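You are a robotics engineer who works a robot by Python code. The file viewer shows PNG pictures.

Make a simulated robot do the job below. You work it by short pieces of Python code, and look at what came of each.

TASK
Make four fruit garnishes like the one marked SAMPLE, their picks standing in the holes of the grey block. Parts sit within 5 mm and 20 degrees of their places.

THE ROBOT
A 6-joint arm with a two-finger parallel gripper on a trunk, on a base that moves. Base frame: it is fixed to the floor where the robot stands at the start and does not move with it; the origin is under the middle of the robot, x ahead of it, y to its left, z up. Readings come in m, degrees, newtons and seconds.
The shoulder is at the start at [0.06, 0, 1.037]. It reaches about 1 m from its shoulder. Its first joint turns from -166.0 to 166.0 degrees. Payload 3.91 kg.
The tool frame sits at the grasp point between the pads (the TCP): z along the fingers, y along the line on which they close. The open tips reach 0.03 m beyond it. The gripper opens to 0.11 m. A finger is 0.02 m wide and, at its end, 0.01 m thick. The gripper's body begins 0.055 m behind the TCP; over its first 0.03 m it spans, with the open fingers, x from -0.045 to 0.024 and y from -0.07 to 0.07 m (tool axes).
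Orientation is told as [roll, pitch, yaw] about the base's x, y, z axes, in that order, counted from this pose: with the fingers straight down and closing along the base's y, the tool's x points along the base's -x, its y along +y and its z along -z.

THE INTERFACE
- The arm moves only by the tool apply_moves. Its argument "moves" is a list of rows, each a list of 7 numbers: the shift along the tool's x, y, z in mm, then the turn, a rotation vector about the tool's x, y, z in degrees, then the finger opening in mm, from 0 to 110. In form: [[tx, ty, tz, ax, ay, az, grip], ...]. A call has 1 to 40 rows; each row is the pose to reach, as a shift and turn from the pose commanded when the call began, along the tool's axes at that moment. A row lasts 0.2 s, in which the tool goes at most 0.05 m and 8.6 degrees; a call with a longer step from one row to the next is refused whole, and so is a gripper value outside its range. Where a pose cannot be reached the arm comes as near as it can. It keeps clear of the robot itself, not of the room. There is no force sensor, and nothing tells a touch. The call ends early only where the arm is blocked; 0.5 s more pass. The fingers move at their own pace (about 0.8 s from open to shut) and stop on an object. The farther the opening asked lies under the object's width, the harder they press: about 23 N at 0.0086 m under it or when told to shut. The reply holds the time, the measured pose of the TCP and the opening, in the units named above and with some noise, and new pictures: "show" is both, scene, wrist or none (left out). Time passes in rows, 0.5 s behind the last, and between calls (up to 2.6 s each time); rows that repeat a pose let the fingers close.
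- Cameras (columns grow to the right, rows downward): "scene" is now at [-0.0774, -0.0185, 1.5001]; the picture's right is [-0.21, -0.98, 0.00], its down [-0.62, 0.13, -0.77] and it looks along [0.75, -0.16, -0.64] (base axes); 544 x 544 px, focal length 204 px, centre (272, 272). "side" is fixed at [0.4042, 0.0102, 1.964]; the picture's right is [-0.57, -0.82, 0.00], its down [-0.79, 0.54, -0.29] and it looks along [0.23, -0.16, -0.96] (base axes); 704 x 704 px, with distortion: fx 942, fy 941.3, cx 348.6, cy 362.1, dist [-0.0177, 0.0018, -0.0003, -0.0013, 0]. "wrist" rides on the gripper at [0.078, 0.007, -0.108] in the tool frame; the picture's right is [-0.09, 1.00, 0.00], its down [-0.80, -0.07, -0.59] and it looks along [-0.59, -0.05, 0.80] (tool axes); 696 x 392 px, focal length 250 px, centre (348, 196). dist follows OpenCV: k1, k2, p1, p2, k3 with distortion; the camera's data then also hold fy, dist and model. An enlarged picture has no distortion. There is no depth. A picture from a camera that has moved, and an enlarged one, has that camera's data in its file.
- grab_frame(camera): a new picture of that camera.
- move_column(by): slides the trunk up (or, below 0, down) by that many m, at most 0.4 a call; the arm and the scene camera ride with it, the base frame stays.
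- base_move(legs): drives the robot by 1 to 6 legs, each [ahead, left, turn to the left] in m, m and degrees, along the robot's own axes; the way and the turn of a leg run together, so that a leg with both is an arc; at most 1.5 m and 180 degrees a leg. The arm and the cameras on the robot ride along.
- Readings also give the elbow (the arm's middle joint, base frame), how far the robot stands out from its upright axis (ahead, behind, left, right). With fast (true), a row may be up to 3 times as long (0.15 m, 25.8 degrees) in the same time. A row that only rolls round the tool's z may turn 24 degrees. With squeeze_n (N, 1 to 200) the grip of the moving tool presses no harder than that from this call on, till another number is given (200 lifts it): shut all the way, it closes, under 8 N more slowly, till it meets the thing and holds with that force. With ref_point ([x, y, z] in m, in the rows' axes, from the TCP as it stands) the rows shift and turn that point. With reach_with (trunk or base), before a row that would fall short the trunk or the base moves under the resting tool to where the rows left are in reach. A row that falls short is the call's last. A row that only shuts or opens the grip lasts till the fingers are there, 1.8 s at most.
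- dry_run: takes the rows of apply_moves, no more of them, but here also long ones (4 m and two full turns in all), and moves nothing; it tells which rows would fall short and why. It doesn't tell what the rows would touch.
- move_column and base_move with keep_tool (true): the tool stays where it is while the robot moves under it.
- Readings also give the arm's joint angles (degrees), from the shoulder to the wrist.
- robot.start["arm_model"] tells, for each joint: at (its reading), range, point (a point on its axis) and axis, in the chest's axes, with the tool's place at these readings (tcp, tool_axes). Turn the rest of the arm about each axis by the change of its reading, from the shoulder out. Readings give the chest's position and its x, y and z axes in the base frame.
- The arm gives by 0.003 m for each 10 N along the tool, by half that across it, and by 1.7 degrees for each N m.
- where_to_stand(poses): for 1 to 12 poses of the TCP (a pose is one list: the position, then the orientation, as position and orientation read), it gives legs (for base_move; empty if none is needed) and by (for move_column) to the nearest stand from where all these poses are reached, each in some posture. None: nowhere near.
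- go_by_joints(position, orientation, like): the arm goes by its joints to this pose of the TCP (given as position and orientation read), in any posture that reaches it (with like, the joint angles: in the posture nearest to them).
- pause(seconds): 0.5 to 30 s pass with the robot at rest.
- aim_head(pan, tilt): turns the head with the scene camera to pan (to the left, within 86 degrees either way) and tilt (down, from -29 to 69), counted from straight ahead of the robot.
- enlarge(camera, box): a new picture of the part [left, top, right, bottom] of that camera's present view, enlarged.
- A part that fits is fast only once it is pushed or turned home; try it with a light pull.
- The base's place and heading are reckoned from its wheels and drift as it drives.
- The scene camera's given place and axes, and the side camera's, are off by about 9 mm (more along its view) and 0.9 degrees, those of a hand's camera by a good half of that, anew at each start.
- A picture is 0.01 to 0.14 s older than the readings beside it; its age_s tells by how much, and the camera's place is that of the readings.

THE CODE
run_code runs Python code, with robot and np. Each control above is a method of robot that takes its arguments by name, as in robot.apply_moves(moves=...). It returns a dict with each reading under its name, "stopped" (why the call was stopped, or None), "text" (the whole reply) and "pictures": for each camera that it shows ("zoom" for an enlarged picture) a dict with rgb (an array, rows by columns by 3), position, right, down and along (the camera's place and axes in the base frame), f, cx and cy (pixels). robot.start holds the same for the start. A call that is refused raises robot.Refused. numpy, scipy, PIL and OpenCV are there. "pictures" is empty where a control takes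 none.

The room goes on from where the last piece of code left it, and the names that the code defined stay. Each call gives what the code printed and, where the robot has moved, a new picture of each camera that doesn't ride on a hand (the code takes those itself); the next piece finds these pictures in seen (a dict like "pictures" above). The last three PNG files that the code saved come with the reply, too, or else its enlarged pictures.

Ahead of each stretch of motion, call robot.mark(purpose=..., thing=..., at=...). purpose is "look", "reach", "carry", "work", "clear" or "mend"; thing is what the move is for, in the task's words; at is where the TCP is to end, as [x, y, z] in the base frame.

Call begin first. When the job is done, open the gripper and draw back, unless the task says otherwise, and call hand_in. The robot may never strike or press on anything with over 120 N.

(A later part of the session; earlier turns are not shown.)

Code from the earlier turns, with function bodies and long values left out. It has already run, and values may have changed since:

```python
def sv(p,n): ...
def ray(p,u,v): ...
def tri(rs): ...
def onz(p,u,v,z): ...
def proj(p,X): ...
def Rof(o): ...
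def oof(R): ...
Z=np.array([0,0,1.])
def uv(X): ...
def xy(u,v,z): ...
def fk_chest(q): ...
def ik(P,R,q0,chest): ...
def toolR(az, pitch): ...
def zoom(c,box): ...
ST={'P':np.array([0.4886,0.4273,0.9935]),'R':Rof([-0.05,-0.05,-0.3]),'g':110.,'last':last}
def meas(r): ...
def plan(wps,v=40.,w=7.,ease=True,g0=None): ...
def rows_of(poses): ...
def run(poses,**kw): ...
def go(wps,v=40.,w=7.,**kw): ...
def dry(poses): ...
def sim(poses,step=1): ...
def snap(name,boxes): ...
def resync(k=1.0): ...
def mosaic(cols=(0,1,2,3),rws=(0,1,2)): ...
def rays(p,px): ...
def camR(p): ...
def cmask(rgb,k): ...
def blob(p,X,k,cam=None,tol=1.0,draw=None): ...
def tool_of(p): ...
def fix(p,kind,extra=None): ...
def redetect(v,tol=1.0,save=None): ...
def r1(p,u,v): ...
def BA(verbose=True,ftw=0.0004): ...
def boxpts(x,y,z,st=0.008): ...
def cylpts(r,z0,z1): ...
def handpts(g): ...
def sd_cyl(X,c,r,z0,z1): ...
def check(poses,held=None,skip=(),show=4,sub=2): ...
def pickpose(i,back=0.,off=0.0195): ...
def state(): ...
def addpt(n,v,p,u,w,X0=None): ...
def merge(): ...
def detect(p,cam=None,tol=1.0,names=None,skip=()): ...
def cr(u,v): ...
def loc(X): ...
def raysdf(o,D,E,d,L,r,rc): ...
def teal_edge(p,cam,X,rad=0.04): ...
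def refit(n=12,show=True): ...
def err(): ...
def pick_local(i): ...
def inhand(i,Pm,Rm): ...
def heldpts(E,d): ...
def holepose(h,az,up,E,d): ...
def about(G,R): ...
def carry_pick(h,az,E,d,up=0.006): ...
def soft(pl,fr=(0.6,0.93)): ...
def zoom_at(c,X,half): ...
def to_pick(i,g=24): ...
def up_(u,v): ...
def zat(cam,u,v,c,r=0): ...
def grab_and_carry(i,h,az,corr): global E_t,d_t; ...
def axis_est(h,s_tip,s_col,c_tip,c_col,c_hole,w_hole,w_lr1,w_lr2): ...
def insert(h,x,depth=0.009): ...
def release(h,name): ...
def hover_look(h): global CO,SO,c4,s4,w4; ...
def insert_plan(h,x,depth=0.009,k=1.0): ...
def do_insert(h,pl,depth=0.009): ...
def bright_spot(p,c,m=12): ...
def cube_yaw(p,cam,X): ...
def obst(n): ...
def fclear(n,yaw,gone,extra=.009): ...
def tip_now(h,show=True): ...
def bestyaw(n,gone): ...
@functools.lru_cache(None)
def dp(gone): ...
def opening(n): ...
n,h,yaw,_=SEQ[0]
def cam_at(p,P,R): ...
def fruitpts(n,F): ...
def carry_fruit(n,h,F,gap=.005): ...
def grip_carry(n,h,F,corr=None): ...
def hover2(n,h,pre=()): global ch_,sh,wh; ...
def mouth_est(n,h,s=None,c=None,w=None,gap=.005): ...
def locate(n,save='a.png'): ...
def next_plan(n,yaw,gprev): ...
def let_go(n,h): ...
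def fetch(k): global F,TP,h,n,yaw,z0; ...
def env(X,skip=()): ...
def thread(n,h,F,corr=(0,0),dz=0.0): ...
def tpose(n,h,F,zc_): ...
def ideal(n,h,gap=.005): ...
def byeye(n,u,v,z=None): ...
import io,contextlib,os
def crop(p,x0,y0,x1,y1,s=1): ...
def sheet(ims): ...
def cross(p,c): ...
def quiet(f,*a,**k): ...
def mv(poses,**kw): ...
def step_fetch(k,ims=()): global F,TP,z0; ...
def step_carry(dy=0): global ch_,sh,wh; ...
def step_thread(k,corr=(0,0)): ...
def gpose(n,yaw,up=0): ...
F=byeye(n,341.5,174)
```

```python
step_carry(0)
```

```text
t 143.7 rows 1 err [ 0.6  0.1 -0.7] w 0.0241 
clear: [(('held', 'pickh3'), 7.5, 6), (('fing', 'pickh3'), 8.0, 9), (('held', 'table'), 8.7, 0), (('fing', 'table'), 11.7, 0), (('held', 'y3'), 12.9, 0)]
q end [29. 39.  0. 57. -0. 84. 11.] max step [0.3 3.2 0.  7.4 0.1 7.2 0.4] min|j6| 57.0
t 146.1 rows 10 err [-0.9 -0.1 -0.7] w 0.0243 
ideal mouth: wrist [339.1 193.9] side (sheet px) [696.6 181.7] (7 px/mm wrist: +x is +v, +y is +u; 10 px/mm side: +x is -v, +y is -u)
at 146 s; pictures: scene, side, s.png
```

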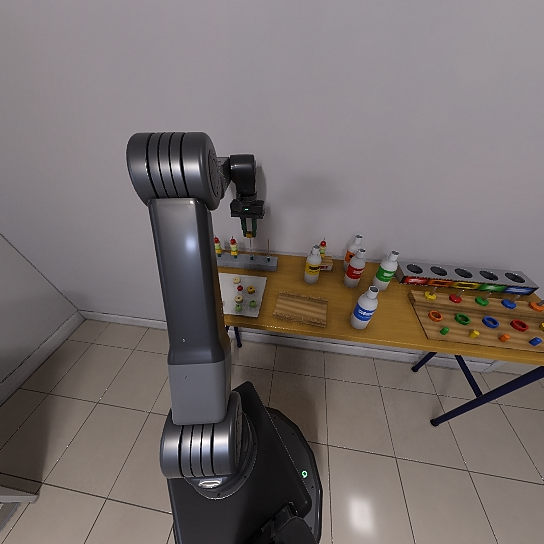

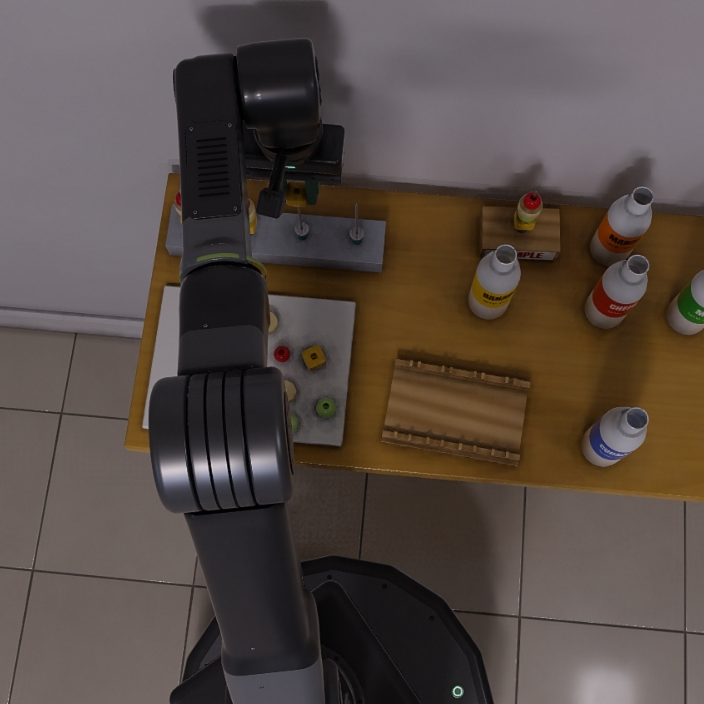

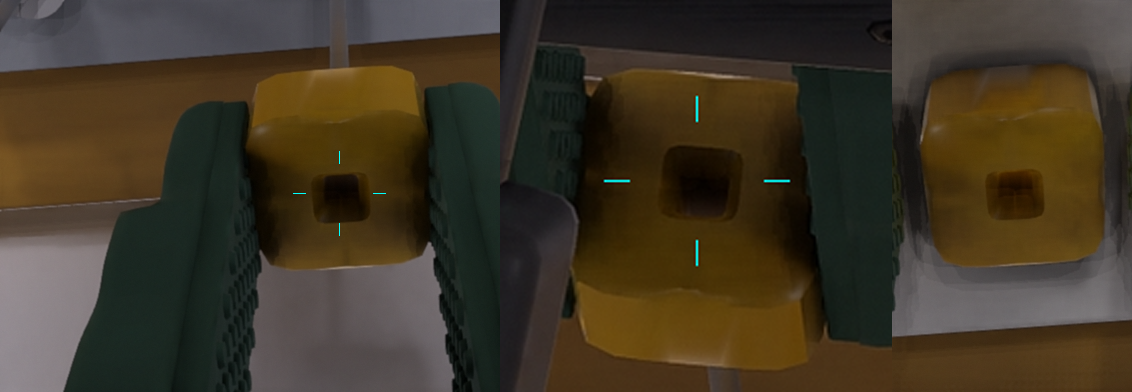

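```python
BIAS=xy(0.0004,0.0005,0)
step_thread(9,(0,0.4))
```

```text
t 148.5 rows 10 err [-0.7  0.9  0.2] w 0.0243 
match, slip px [(0.83, -4, 1), (0.87, 3, 1)]
t 149.2 rows 1 err [-0.1 -0.8 -0.9] w 0.0343 
('g3', 'h3', 0.0, 9.0) 11
clear: [(('fing', 'pickh3'), 3.1, 0), (('body', 'pickh2'), 7.7, 0), (('body', 'pickh3'), 7.7, 0), (('body', 'pickh4'), 7.7, 0), (('fing', 'table'), 8.3, 10), (('fing', 'g4'), 9.6, 8)]
q end [ 22.  19.   0. 112.  -0.  49.  17.] max step [1.4 5.4 0.  8.7 0.  3.6 1.2] min|j6| 49.0
t 151.9 rows 11 err [ 0.6  0.9 -0.2] w 0.0331 
seen ['r3', 'g3'] pose err tool [ 0.25  0.47  0.45  0.04  0.02 -0.05] | fruit in tool mm [-0.26 -0.15 24.05]
 direct [-0.23 -0.26 24.05] size 23.6
h3 tip rel hole [-0.16  0.35] px [349.1 353.4]
centred mouth at [342.1 211. ]
at 152 s; pictures: scene, side, s.png
```

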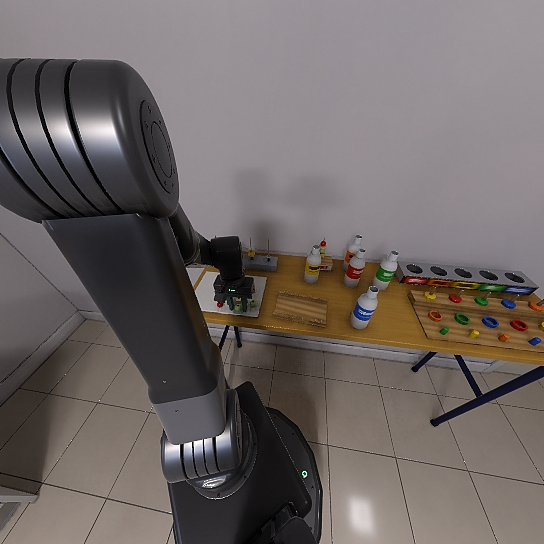

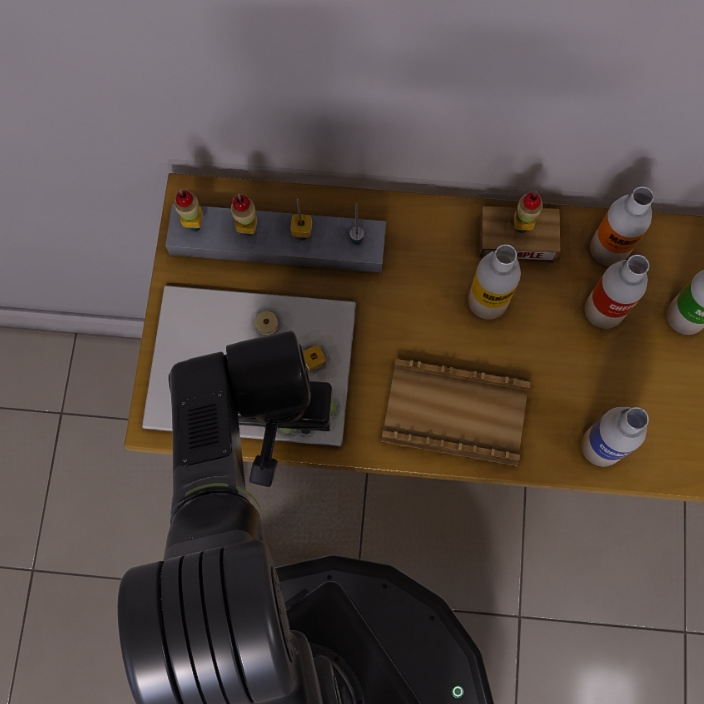

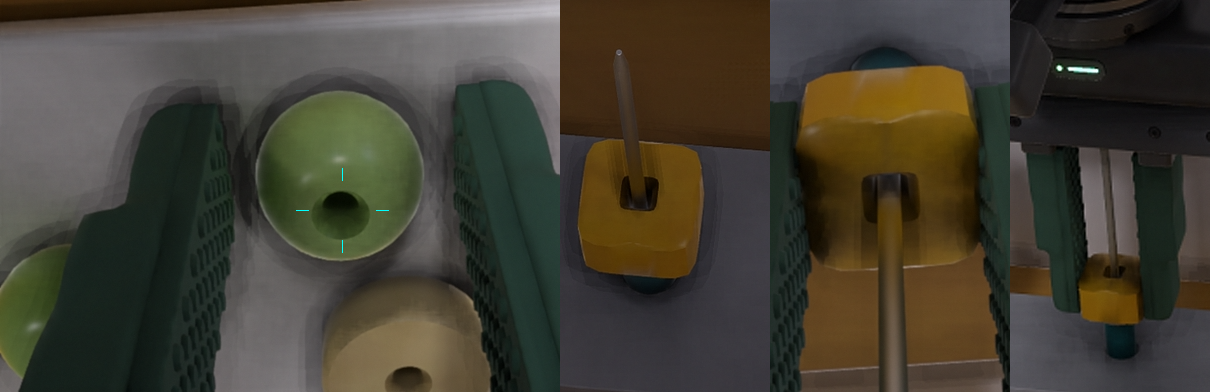

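```python
step_carry(0)
```

```text
t 153.3 rows 1 err [-0.1 -0.3  0.4] w 0.023 
clear: [(('held', 'pickh3'), 6.5, 9), (('fing', 'pickh3'), 9.3, 12), (('held', 'table'), 9.7, 0), (('held', 'b3'), 13.8, 0), (('fing', 'table'), 14.0, 0)]
q end [29. 38.  0. 57. -0. 84. 11.] max step [1.3 4.3 0.  8.4 0.1 4.7 1.1] min|j6| 49.0
t 156.2 rows 13 err [-0.6  0.1 -0.1] w 0.023 
ideal mouth: wrist [338.4 212.1] side (sheet px) [697.7 180.4] (7 px/mm wrist: +x is +v, +y is +u; 10 px/mm side: +x is -v, +y is -u)
at 156 s; pictures: scene, side, s.png
```

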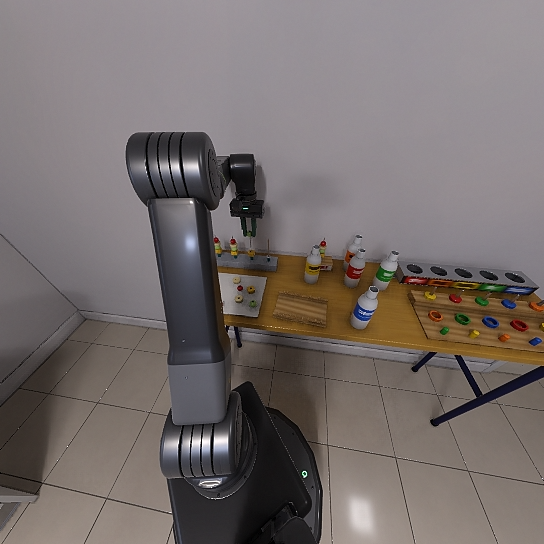

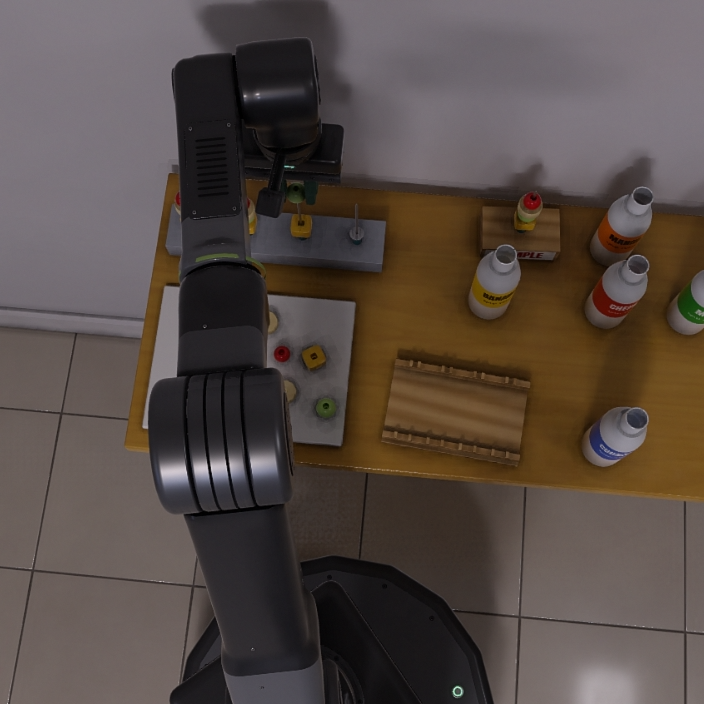

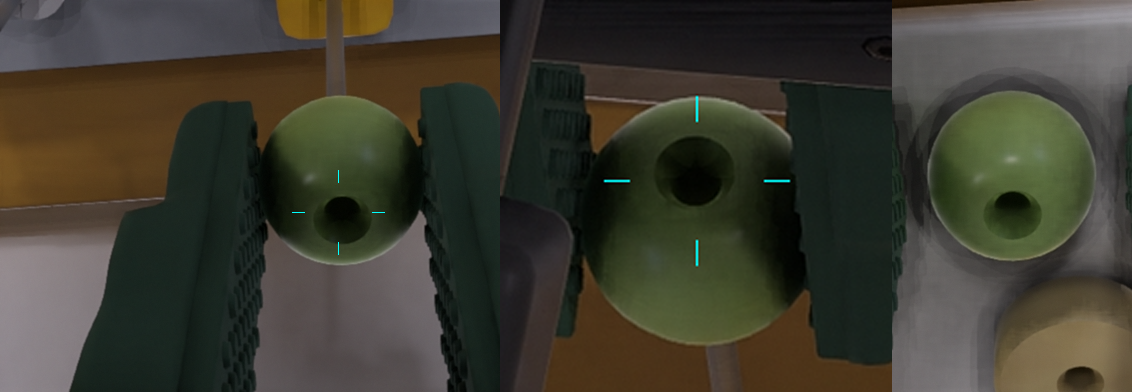

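```python
BIAS=xy(0.0002,0.0004,0)
step_thread(10,(-0.6,-0.15))
```

```text
t 158.3 rows 9 err [ 0.7 -0.5 -0.3] w 0.023 
match, slip px [(0.98, -2, 0), (0.97, 3, 0)]
t 159.1 rows 1 err [ 0.4 -0.2 -0.4] w 0.0333 
('b2', 'h3', 0.0, 20.5) 8
clear: [(('fing', 'pickh3'), 3.9, 0), (('fing', 'table'), 5.5, 7), (('fing', 'r2'), 20.5, 5), (('fing', 'pickh2'), 22.9, 0), (('body', 'pickh2'), 23.9, 0), (('body', 'pickh3'), 24.0, 0)]
q end [22. 33.  0. 90. -0. 57. 17.] max step [3.  3.7 0.  8.2 0.  4.5 2.5] min|j6| 57.0
t 161.0 rows 8 err [-0.1 -0.   0.3] w 0.0392 
seen ['y3', 'r2', 'b2'] pose err tool [-0.12  0.57  0.36 -0.02 -0.01 -0.01] | fruit in tool mm [ 0.12 -0.28 25.84]
 direct [ 0.06 -0.25 25.84] size 29.9
h3 tip rel hole [-0.14  0.31] px [349.3 353.4]
centred mouth at [341.5 189. ]
at 161 s; pictures: scene, side, s.png
```

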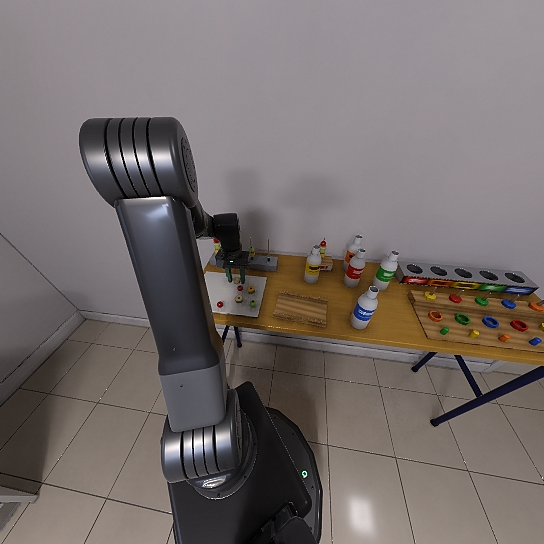

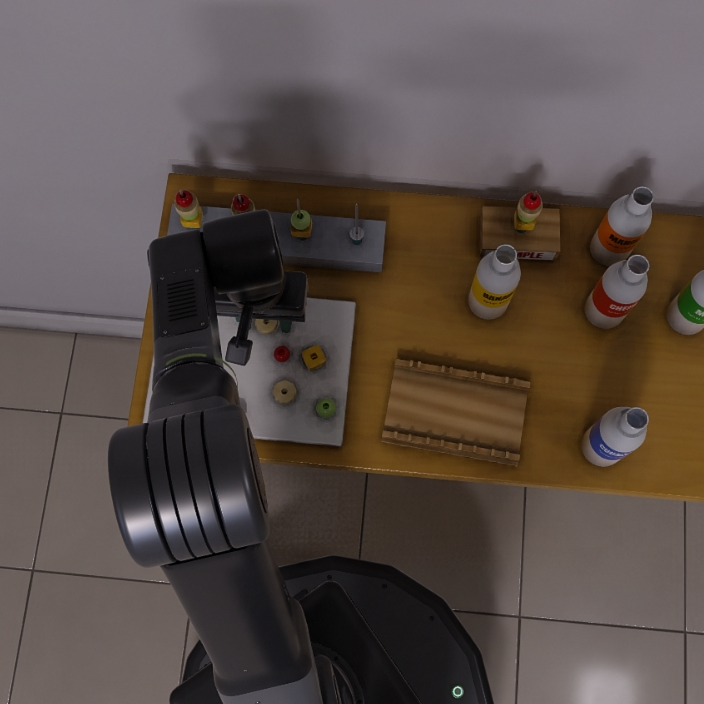

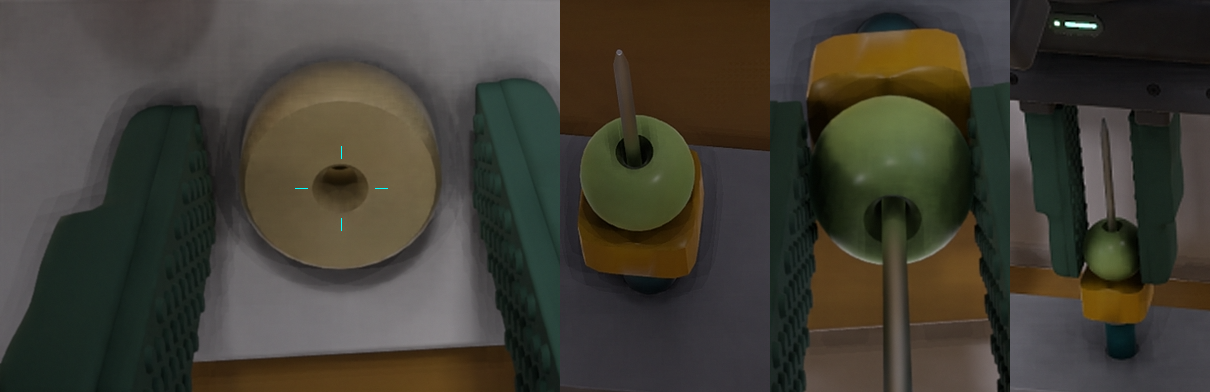

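```python
step_carry(0)
```

```text
t 162.2 rows 1 err [ 0.4 -0.6  0.8] w 0.0275 
clear: [(('held', 'pickh3'), 6.7, 6), (('fing', 'pickh3'), 6.9, 9), (('held', 'table'), 8.8, 0), (('fing', 'table'), 10.7, 0), (('held', 'r2'), 21.7, 0)]
q end [29. 38.  0. 58. -0. 84. 11.] max step [1.6 3.  0.  7.3 0.  7.1 1.4] min|j6| 57.0
t 165.0 rows 10 err [-0.4 -0.2 -0.1] w 0.0275 
ideal mouth: wrist [338.6 188.8] side (sheet px) [697.6 181.1] (7 px/mm wrist: +x is +v, +y is +u; 10 px/mm side: +x is -v, +y is -u)
at 165 s; pictures: scene, side, s.png
```

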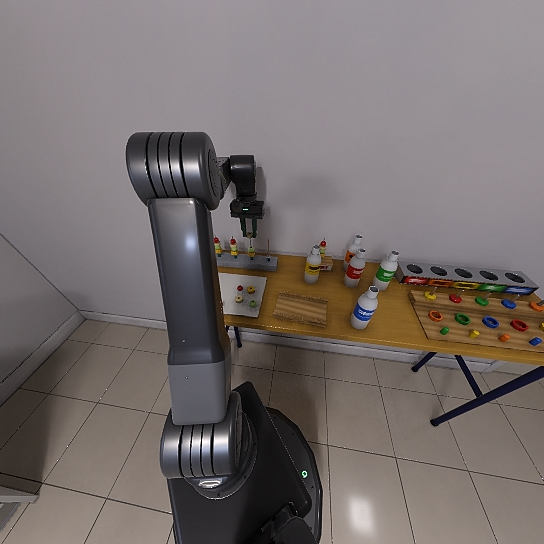

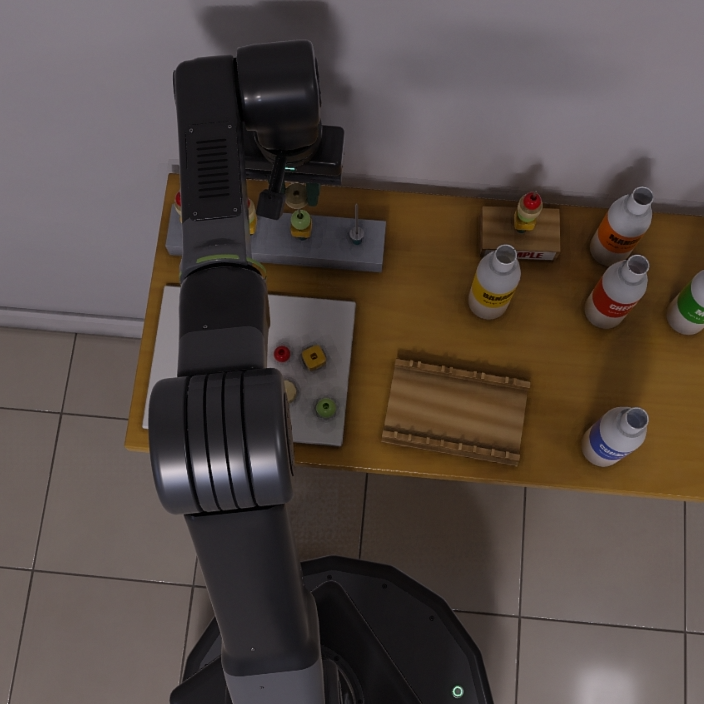

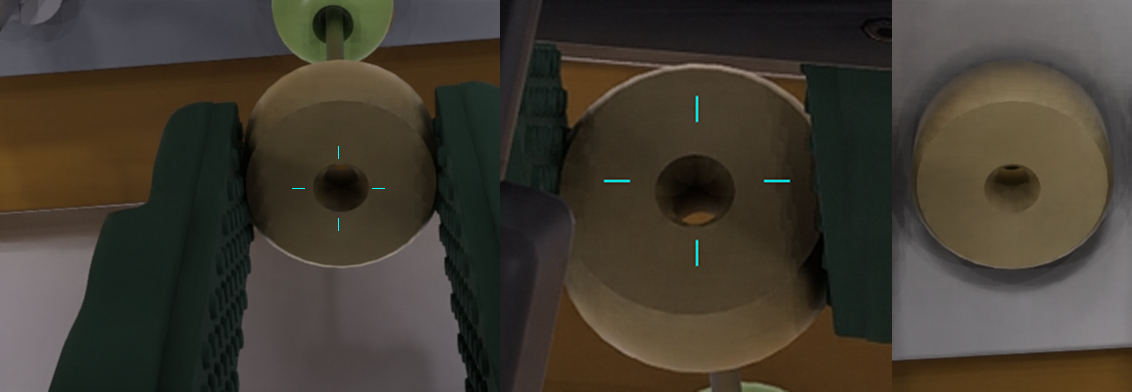

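```python
step_thread(11,(0.5,-0.1))
```

```text
t 167.0 rows 8 err [-0.1  0.5 -0.4] w 0.0275 
match, slip px [(0.64, -2, 1), (0.77, 0, 0)]
t 167.7 rows 1 err [-0.2  0.2 -0.2] w 0.0396 
('r3', 'h3', 0.0, 23.6) 11
clear: [(('fing', 'pickh3'), 4.0, 0), (('fing', 'table'), 7.7, 10), (('fing', 'b3'), 24.2, 8), (('fing', 'pickh2'), 24.5, 0), (('fing', 'pickh4'), 34.0, 0), (('body', 'pickh2'), 41.8, 0)]
q end [ 13.  21.   0. 109.  -0.  50.  27.] max step [3.8 4.7 0.  8.4 0.1 3.7 3.7] min|j6| 50.0
t 171.0 rows 11 err [ 0.5  0.3 -0.1] w 0.0296 
seen ['r3'] pose err tool [-0.17  0.19 -0.09 -0.01 -0.01  0.  ] | fruit in tool mm [ 0.17  0.11 25.09]
 direct [ 0.19  0.09 25.09] size 20.4
h3 tip rel hole [-0.09  0.33] px [349.3 353.1]
centred mouth at [342.  204.7]
at 171 s; pictures: scene, side, s.png
```

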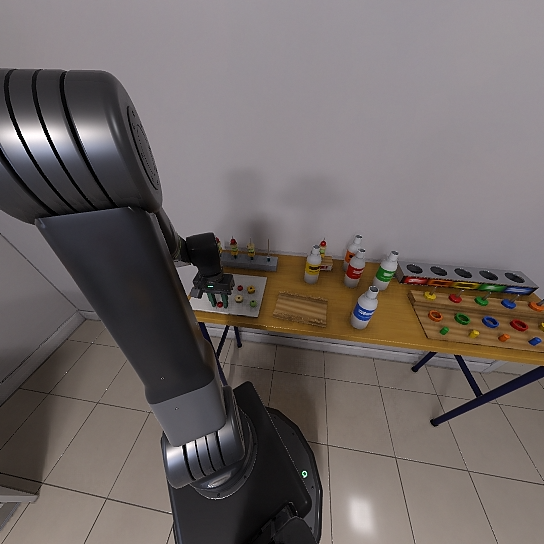

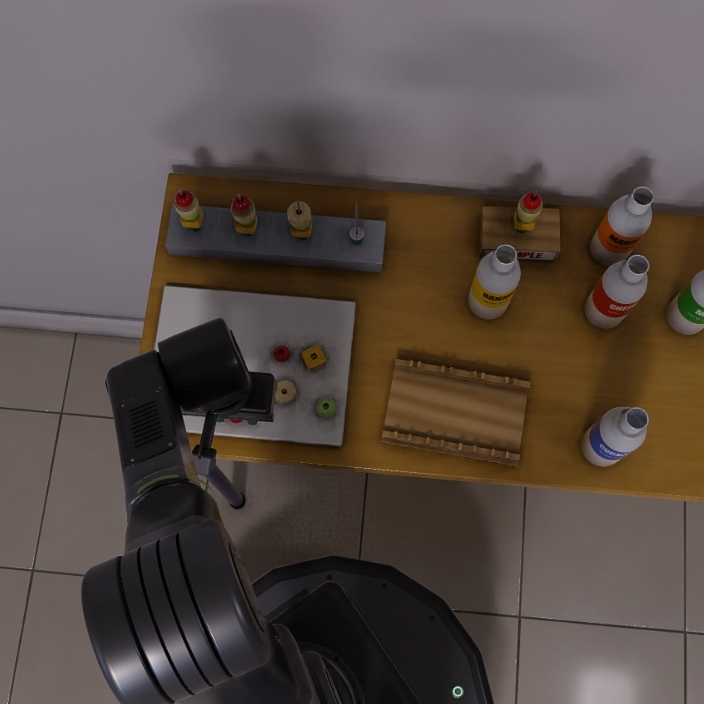

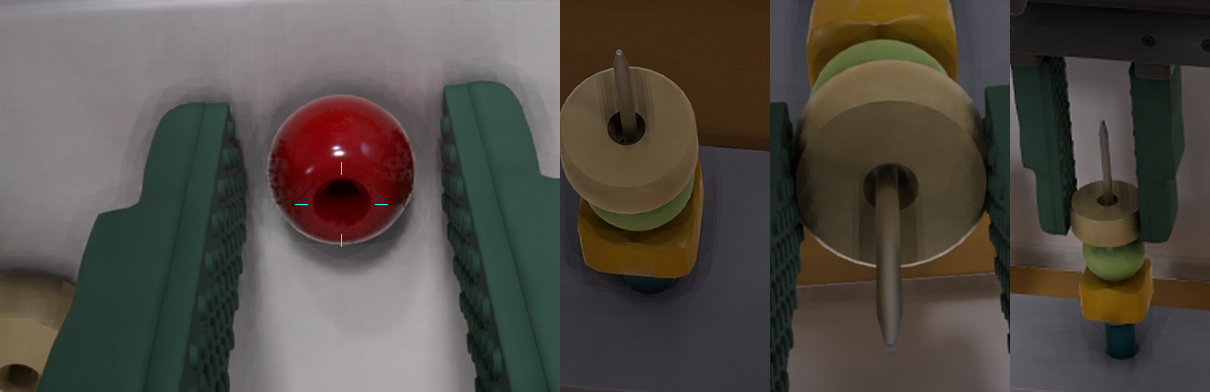

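```python
step_carry(0)
```

```text
t 172.1 rows 1 err [-0.3 -0.2 -0.1] w 0.0201 
clear: [(('held', 'pickh3'), 6.3, 10), (('held', 'table'), 9.2, 0), (('fing', 'pickh3'), 9.2, 12), (('fing', 'table'), 13.5, 0), (('fing', 'b3'), 36.9, 0)]
q end [29. 38.  0. 57. -0. 84. 11.] max step [3.1 3.9 0.  8.  0.3 4.6 2.9] min|j6| 50.0
t 175.8 rows 13 err [-0.4  0.6  0.4] w 0.0201 
ideal mouth: wrist [338.9 202.2] side (sheet px) [697.5 180.5] (7 px/mm wrist: +x is +v, +y is +u; 10 px/mm side: +x is -v, +y is -u)
at 176 s; pictures: scene, side, s.png
```

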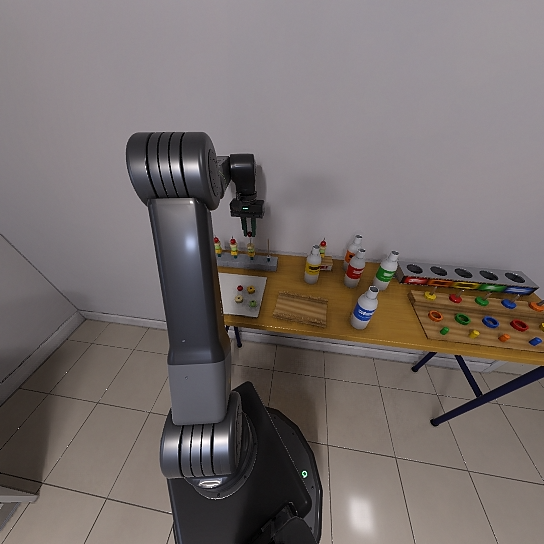

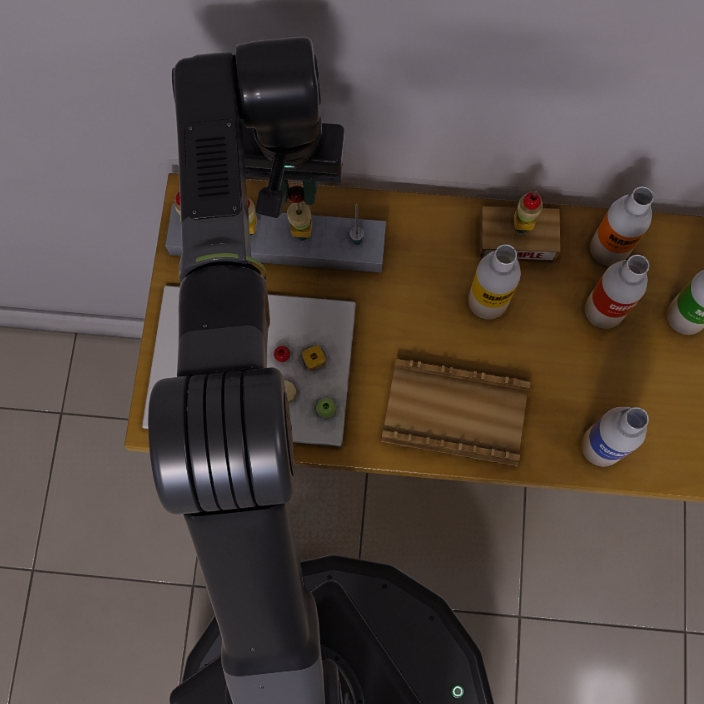

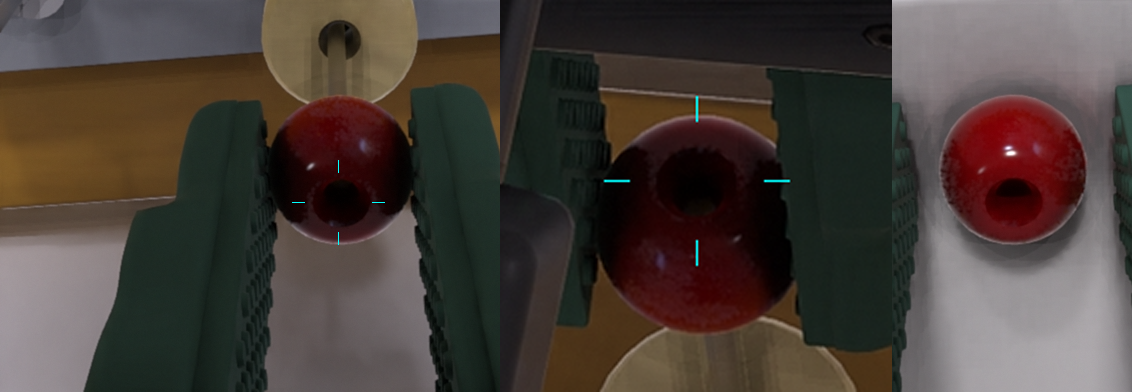

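```python
keep=dict(ST); ST['P']=ST['P']-Z*0.039; ST['g']=30; check(next_plan('y3',-59.9,30),skip=('y3','h3'),show=4); ST.update(keep)
step_thread(12,(0.1,0))
```

```text
clear: [(('fing', 'table'), 6.6, 13), (('fing', 'r2'), 14.2, 11), (('fing', 'g4'), 22.4, 13), (('fing', 'b3'), 27.0, 11)]
q end [29. 28.  0. 98. -0. 54. 71.] max step [0.4 3.  0.  6.8 0.  6.4 7.4] min|j6| 54.0
t 177.5 rows 7 err [ 0.1 -0.4  0.4] w 0.0201 
match, slip px [(0.95, 0, 0), (0.93, 0, -1)]
t 178.3 rows 1 err [-0.3  0.1  0.7] w 0.0301 
('y3', 'h4', -59.9, 13.9) 14
clear: [(('fing', 'pickh3'), 3.9, 0), (('fing', 'table'), 6.6, 13), (('fing', 'r2'), 14.2, 11), (('fing', 'g4'), 22.4, 13), (('fing', 'b3'), 27.0, 11), (('fing', 'pickh2'), 29.9, 0)]
q end [29. 28.  0. 98. -0. 54. 71.] max step [0.4 3.  0.  4.5 0.  3.  7.4] min|j6| 54.0
t 181.9 rows 14 err [-0.7  0.6  0.8] w 0.0346 
seen ['g4', 'b3', 'r2', 'y3'] pose err tool [ 0.97  0.09 -0.36  0.01 -0.02  0.01] | fruit in tool mm [-0.7   0.07 25.36]
 direct [-0.36  0.02 25.36] size 32.6
h4 tip rel hole [-0.12  0.3 ] px [349.4 351.7]
centred mouth at [341.9 200.3]
at 182 s; pictures: scene, side, s.png
```

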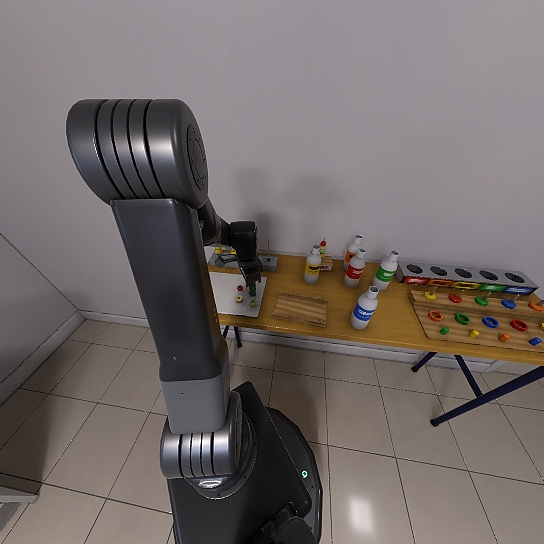

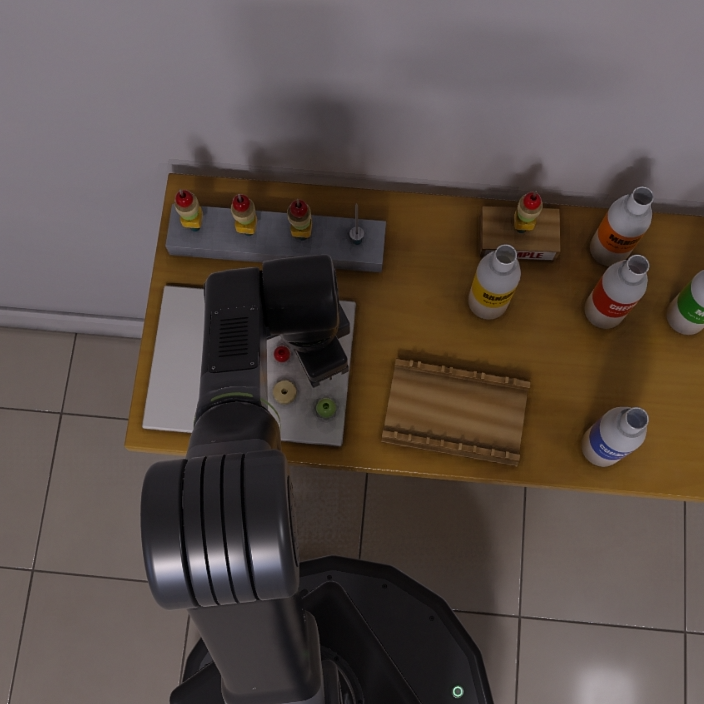

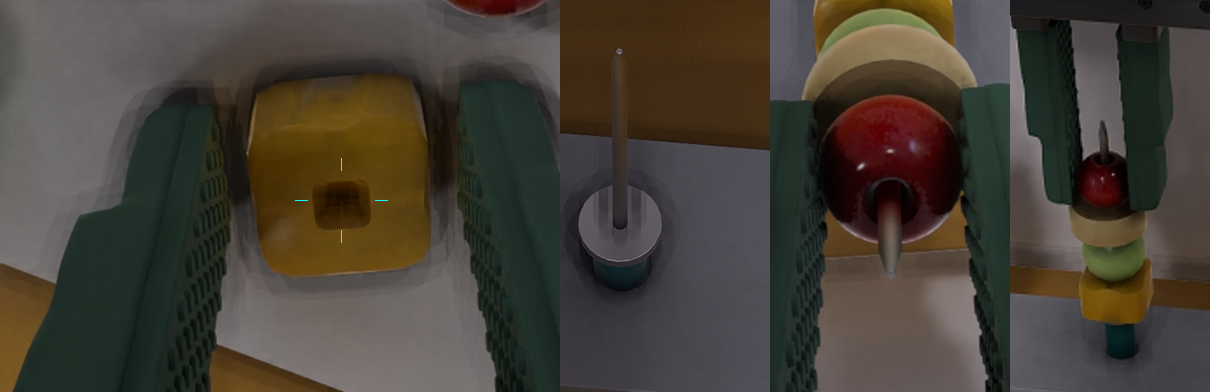

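```python
import re
b=io.StringIO()
with contextlib.redirect_stdout(b):
    g=ST['g']; ST['g']=25; check([(P_,R_,25) for P_,R_,_ in carry_fruit(n,h,F)],fruitpts(n,F),skip=(n,),show=4); ST['g']=g
s=b.getvalue(); print(s); assert float(re.search(r"\), (-?[\d.]+),",s).group(1))>4
step_carry(0)
```

```text
clear: [(('held', 'pickh4'), 6.9, 9), (('held', 'table'), 10.1, 0), (('fing', 'pickh4'), 12.3, 10), (('fing', 'table'), 13.4, 0)]
q end [36. 38.  0. 58. -0. 84.  5.] max step [1.  3.6 0.  5.5 0.  3.8 8.3] min|j6| 54.0

t 183.1 rows 1 err [0.3 0.1 0.6] w 0.0242 
clear: [(('held', 'pickh4'), 6.9, 9), (('fing', 'pickh4'), 8.4, 12), (('held', 'table'), 10.1, 0), (('fing', 'table'), 13.4, 0), (('held', 'r2'), 14.9, 0)]
q end [36. 38.  0. 58. -0. 84.  5.] max step [1.  3.6 0.  5.5 0.  3.8 8.3] min|j6| 54.0
t 186.2 rows 13 err [ 1.3 -0.7  0.7] w 0.0242 
ideal mouth: wrist [339.1 201.3] side (sheet px) [696.2 181. ] (7 px/mm wrist: +x is +v, +y is +u; 10 px/mm side: +x is -v, +y is -u)
at 186 s; pictures: scene, side, s.png
```

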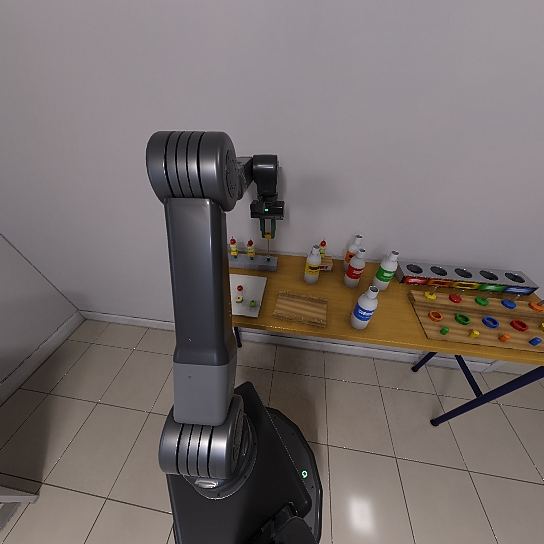

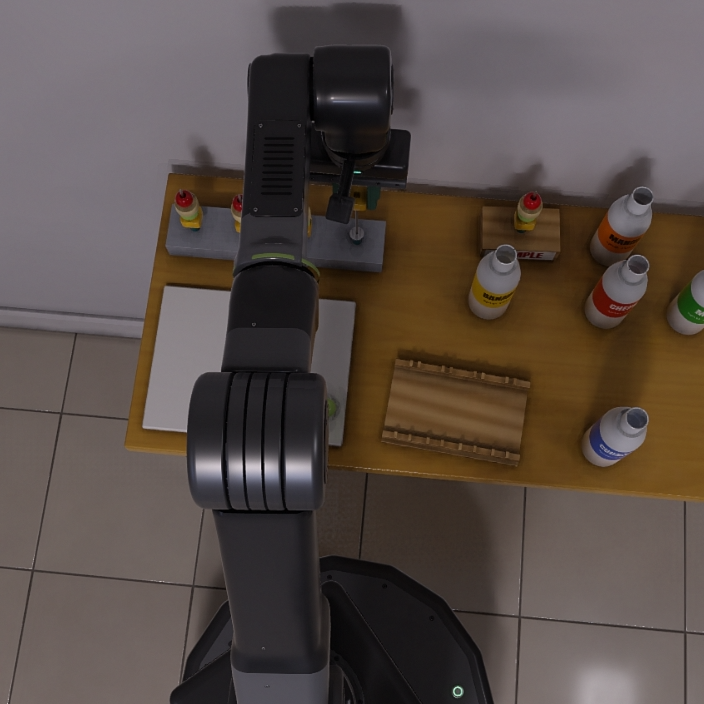

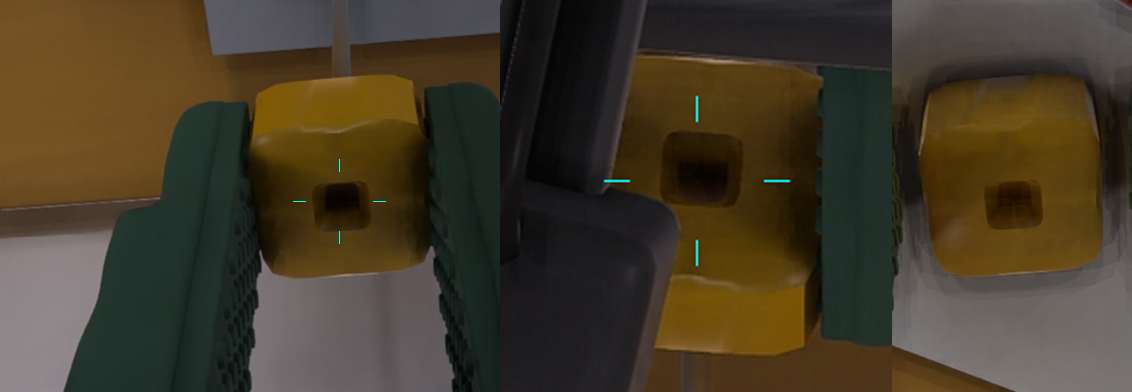

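```python
BIAS=xy(0.0001,0.0006,0)
step_thread(13,(-0.8,0.5))
```

```text
t 188.3 rows 10 err [ 1.8  0.7 -0. ] w 0.0242 
match, slip px [(0.87, -4, 0), (0.95, 1, 1)]
t 189.1 rows 1 err [1.9 0.4 0.1] w 0.034 
('g4', 'h4', 0.0, 11.5) 11
clear: [(('fing', 'pickh4'), 2.9, 0), (('body', 'pickh3'), 7.8, 0), (('body', 'pickh4'), 7.8, 0), (('fing', 'table'), 8.2, 10), (('fing', 'b3'), 12.7, 8), (('fing', 'pickh3'), 21.7, 0)]
q end [ 30.  21.   0. 108.  -0.  50.   9.] max step [1.4 5.  0.  8.1 0.3 3.2 1.2] min|j6| 50.0
t 191.5 rows 11 err [-0.4  1.   0.7] w 0.0331 
seen ['g4'] pose err tool [ 0.4   1.35  0.25 -0.04  0.02  0.  ] | fruit in tool mm [-0.41 -1.06 24.25]
 direct [-0.47 -1.15 24.25] size 23.6
h4 tip rel hole [-0.08  0.14] px [350.2 351.6]
centred mouth at [342.1 211. ]
at 192 s; pictures: scene, side, s.png
```

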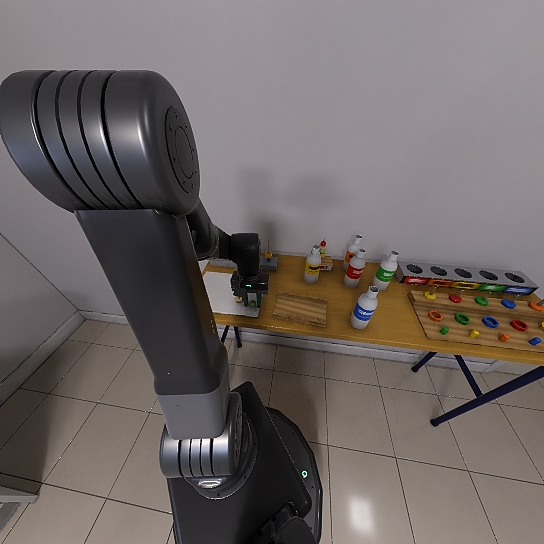

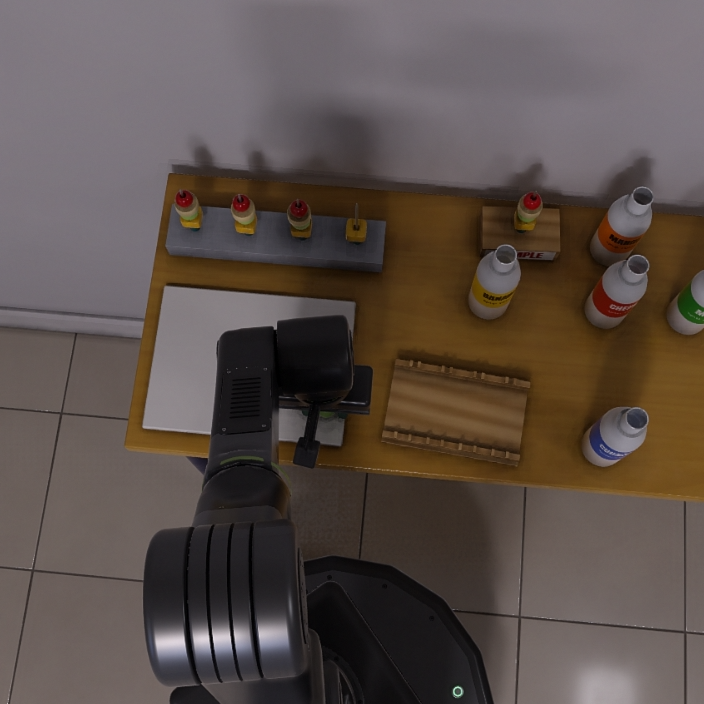

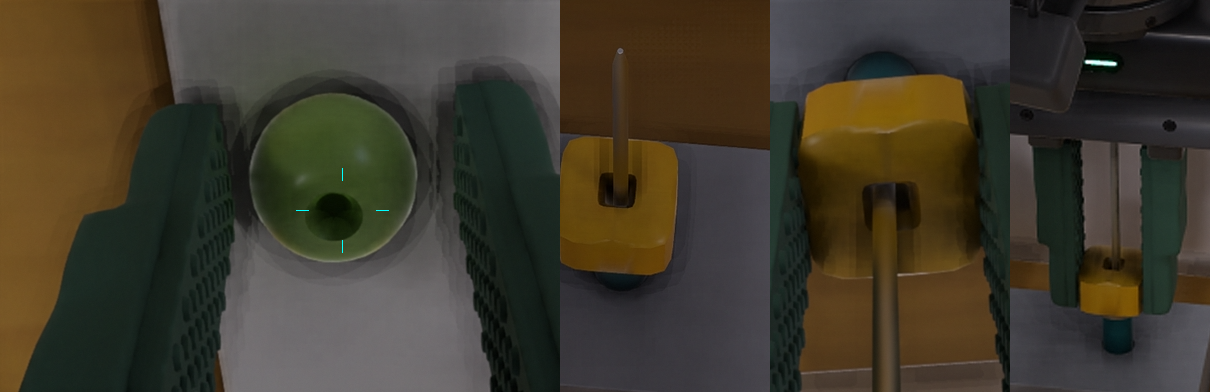

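```python
BIAS=xy(0.0001,0.0003,0)
step_carry(-0.9)
```

```text
t 192.6 rows 2 err [-1.2  0.2 -0.2] w 0.0218 
clear: [(('held', 'pickh4'), 6.6, 8), (('held', 'table'), 9.5, 0), (('fing', 'pickh4'), 9.6, 11), (('fing', 'table'), 14.1, 0), (('held', 'b3'), 29.6, 0)]
q end [36. 38.  0. 58. -0. 84.  5.] max step [1.2 4.2 0.  8.9 0.2 5.3 1. ] min|j6| 50.0
t 195.3 rows 12 err [ 0.4 -0.1 -0.3] w 0.0218 
ideal mouth: wrist [340.2 214.2] side (sheet px) [697.7 181.6] (7 px/mm wrist: +x is +v, +y is +u; 10 px/mm side: +x is -v, +y is -u)
at 195 s; pictures: scene, side, s.png
```

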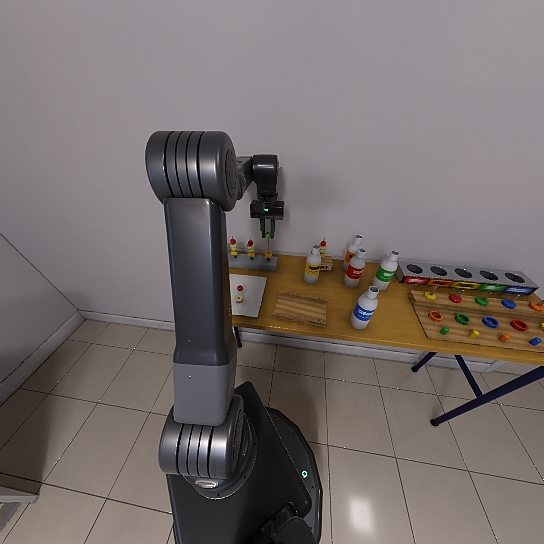

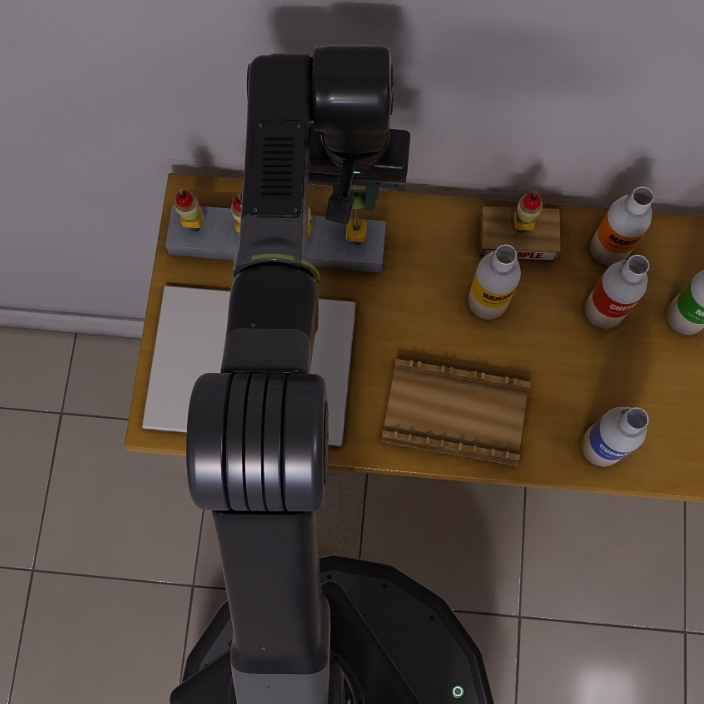

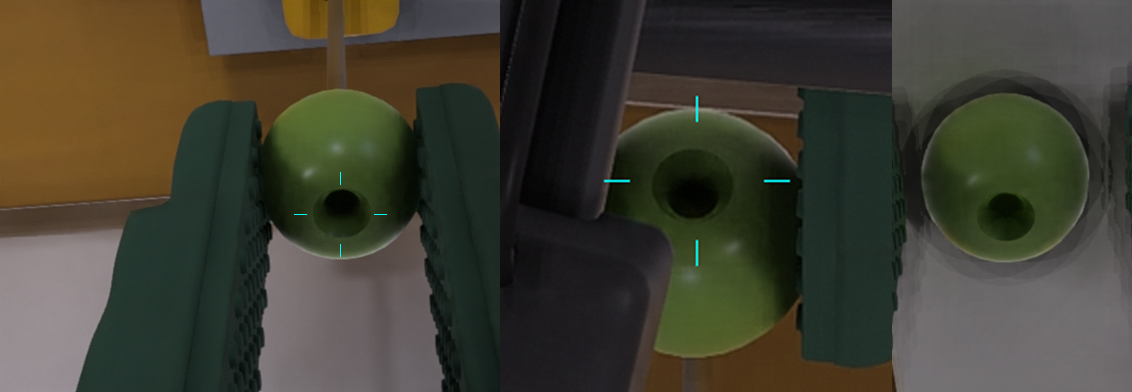

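```python
BIAS=xy(0.0002,0.0001,0)
step_thread(14,(0.2,-0.3))
```

```text
t 197.4 rows 9 err [-0.   0.7 -0.2] w 0.0218 
match, slip px [(0.97, -1, 0), (0.97, 2, -1)]
t 198.2 rows 1 err [ 0.6  0.3 -0. ] w 0.0329 
('b3', 'h4', 0.0, 27.9) 11
clear: [(('fing', 'pickh4'), 4.5, 0), (('fing', 'table'), 5.7, 10), (('fing', 'pickh3'), 23.5, 0), (('body', 'pickh3'), 23.7, 0), (('body', 'pickh4'), 23.7, 0), (('fing', 'r2'), 29.0, 6)]
q end [ 23.  24.   0. 105.  -0.  51.  17.] max step [3.5 4.5 0.  7.7 0.2 3.2 3.3] min|j6| 51.0
t 200.7 rows 11 err [ 0.2  0.7 -0.1] w 0.0389 
seen ['b3'] pose err tool [ 0.74  1.02  0.38 -0.03  0.03 -0.  ] | fruit in tool mm [-0.76 -0.74 25.82]
 direct [-0.85 -0.82 25.82] size 29.9
h4 tip rel hole [-0.11  0.13] px [350.3 351.7]
centred mouth at [341.5 189. ]
at 201 s; pictures: scene, side, s.png
```

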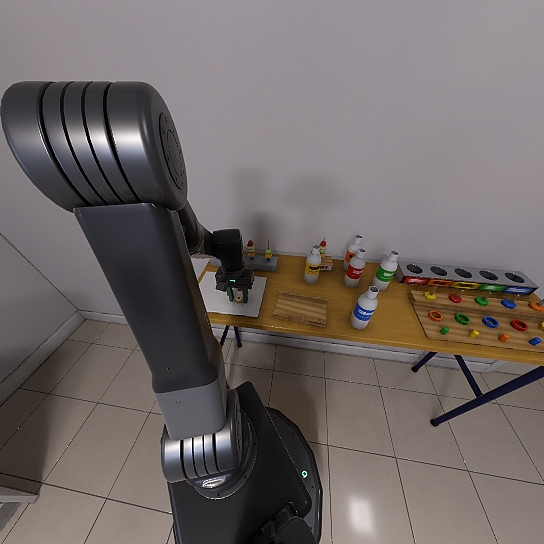

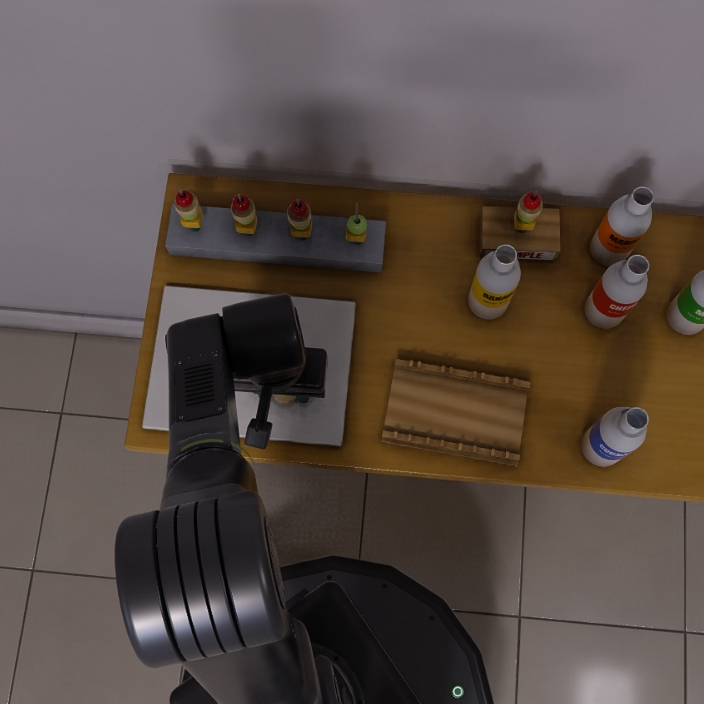

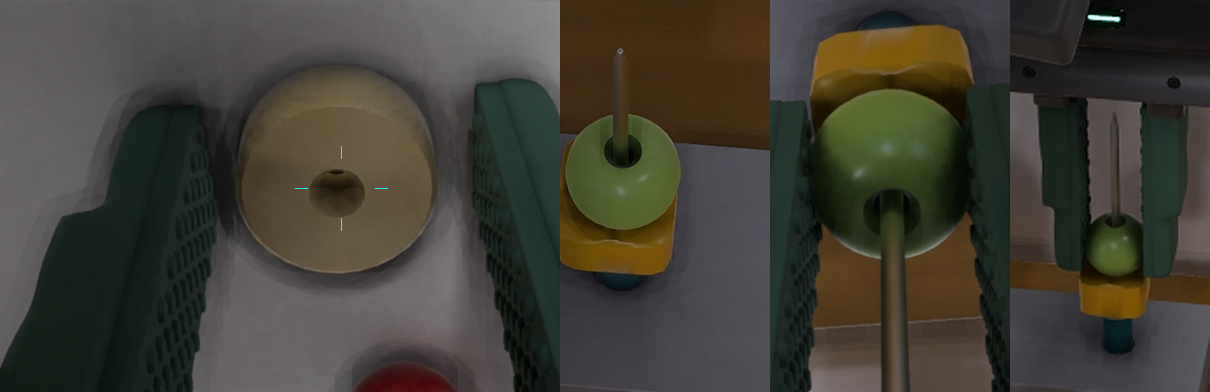

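```python
F=F+[0.0003,0,0]; step_carry(0)
```

```text
t 202.0 rows 1 err [-0.5  0.5  0.9] w 0.0263 
clear: [(('fing', 'pickh4'), 6.9, 11), (('held', 'pickh4'), 7.2, 8), (('held', 'table'), 9.6, 0), (('fing', 'table'), 11.5, 0), (('held', 'r2'), 23.4, 0)]
q end [36. 38.  0. 58. -0. 83.  4.] max step [2.7 3.8 0.  8.4 0.  5.3 2.6] min|j6| 51.0
t 204.8 rows 12 err [ 0.2  0.6 -0.5] w 0.0263 
ideal mouth: wrist [341.  192.2] side (sheet px) [696.1 180.4] (7 px/mm wrist: +x is +v, +y is +u; 10 px/mm side: +x is -v, +y is -u)
at 205 s; pictures: scene, side, s.png
```

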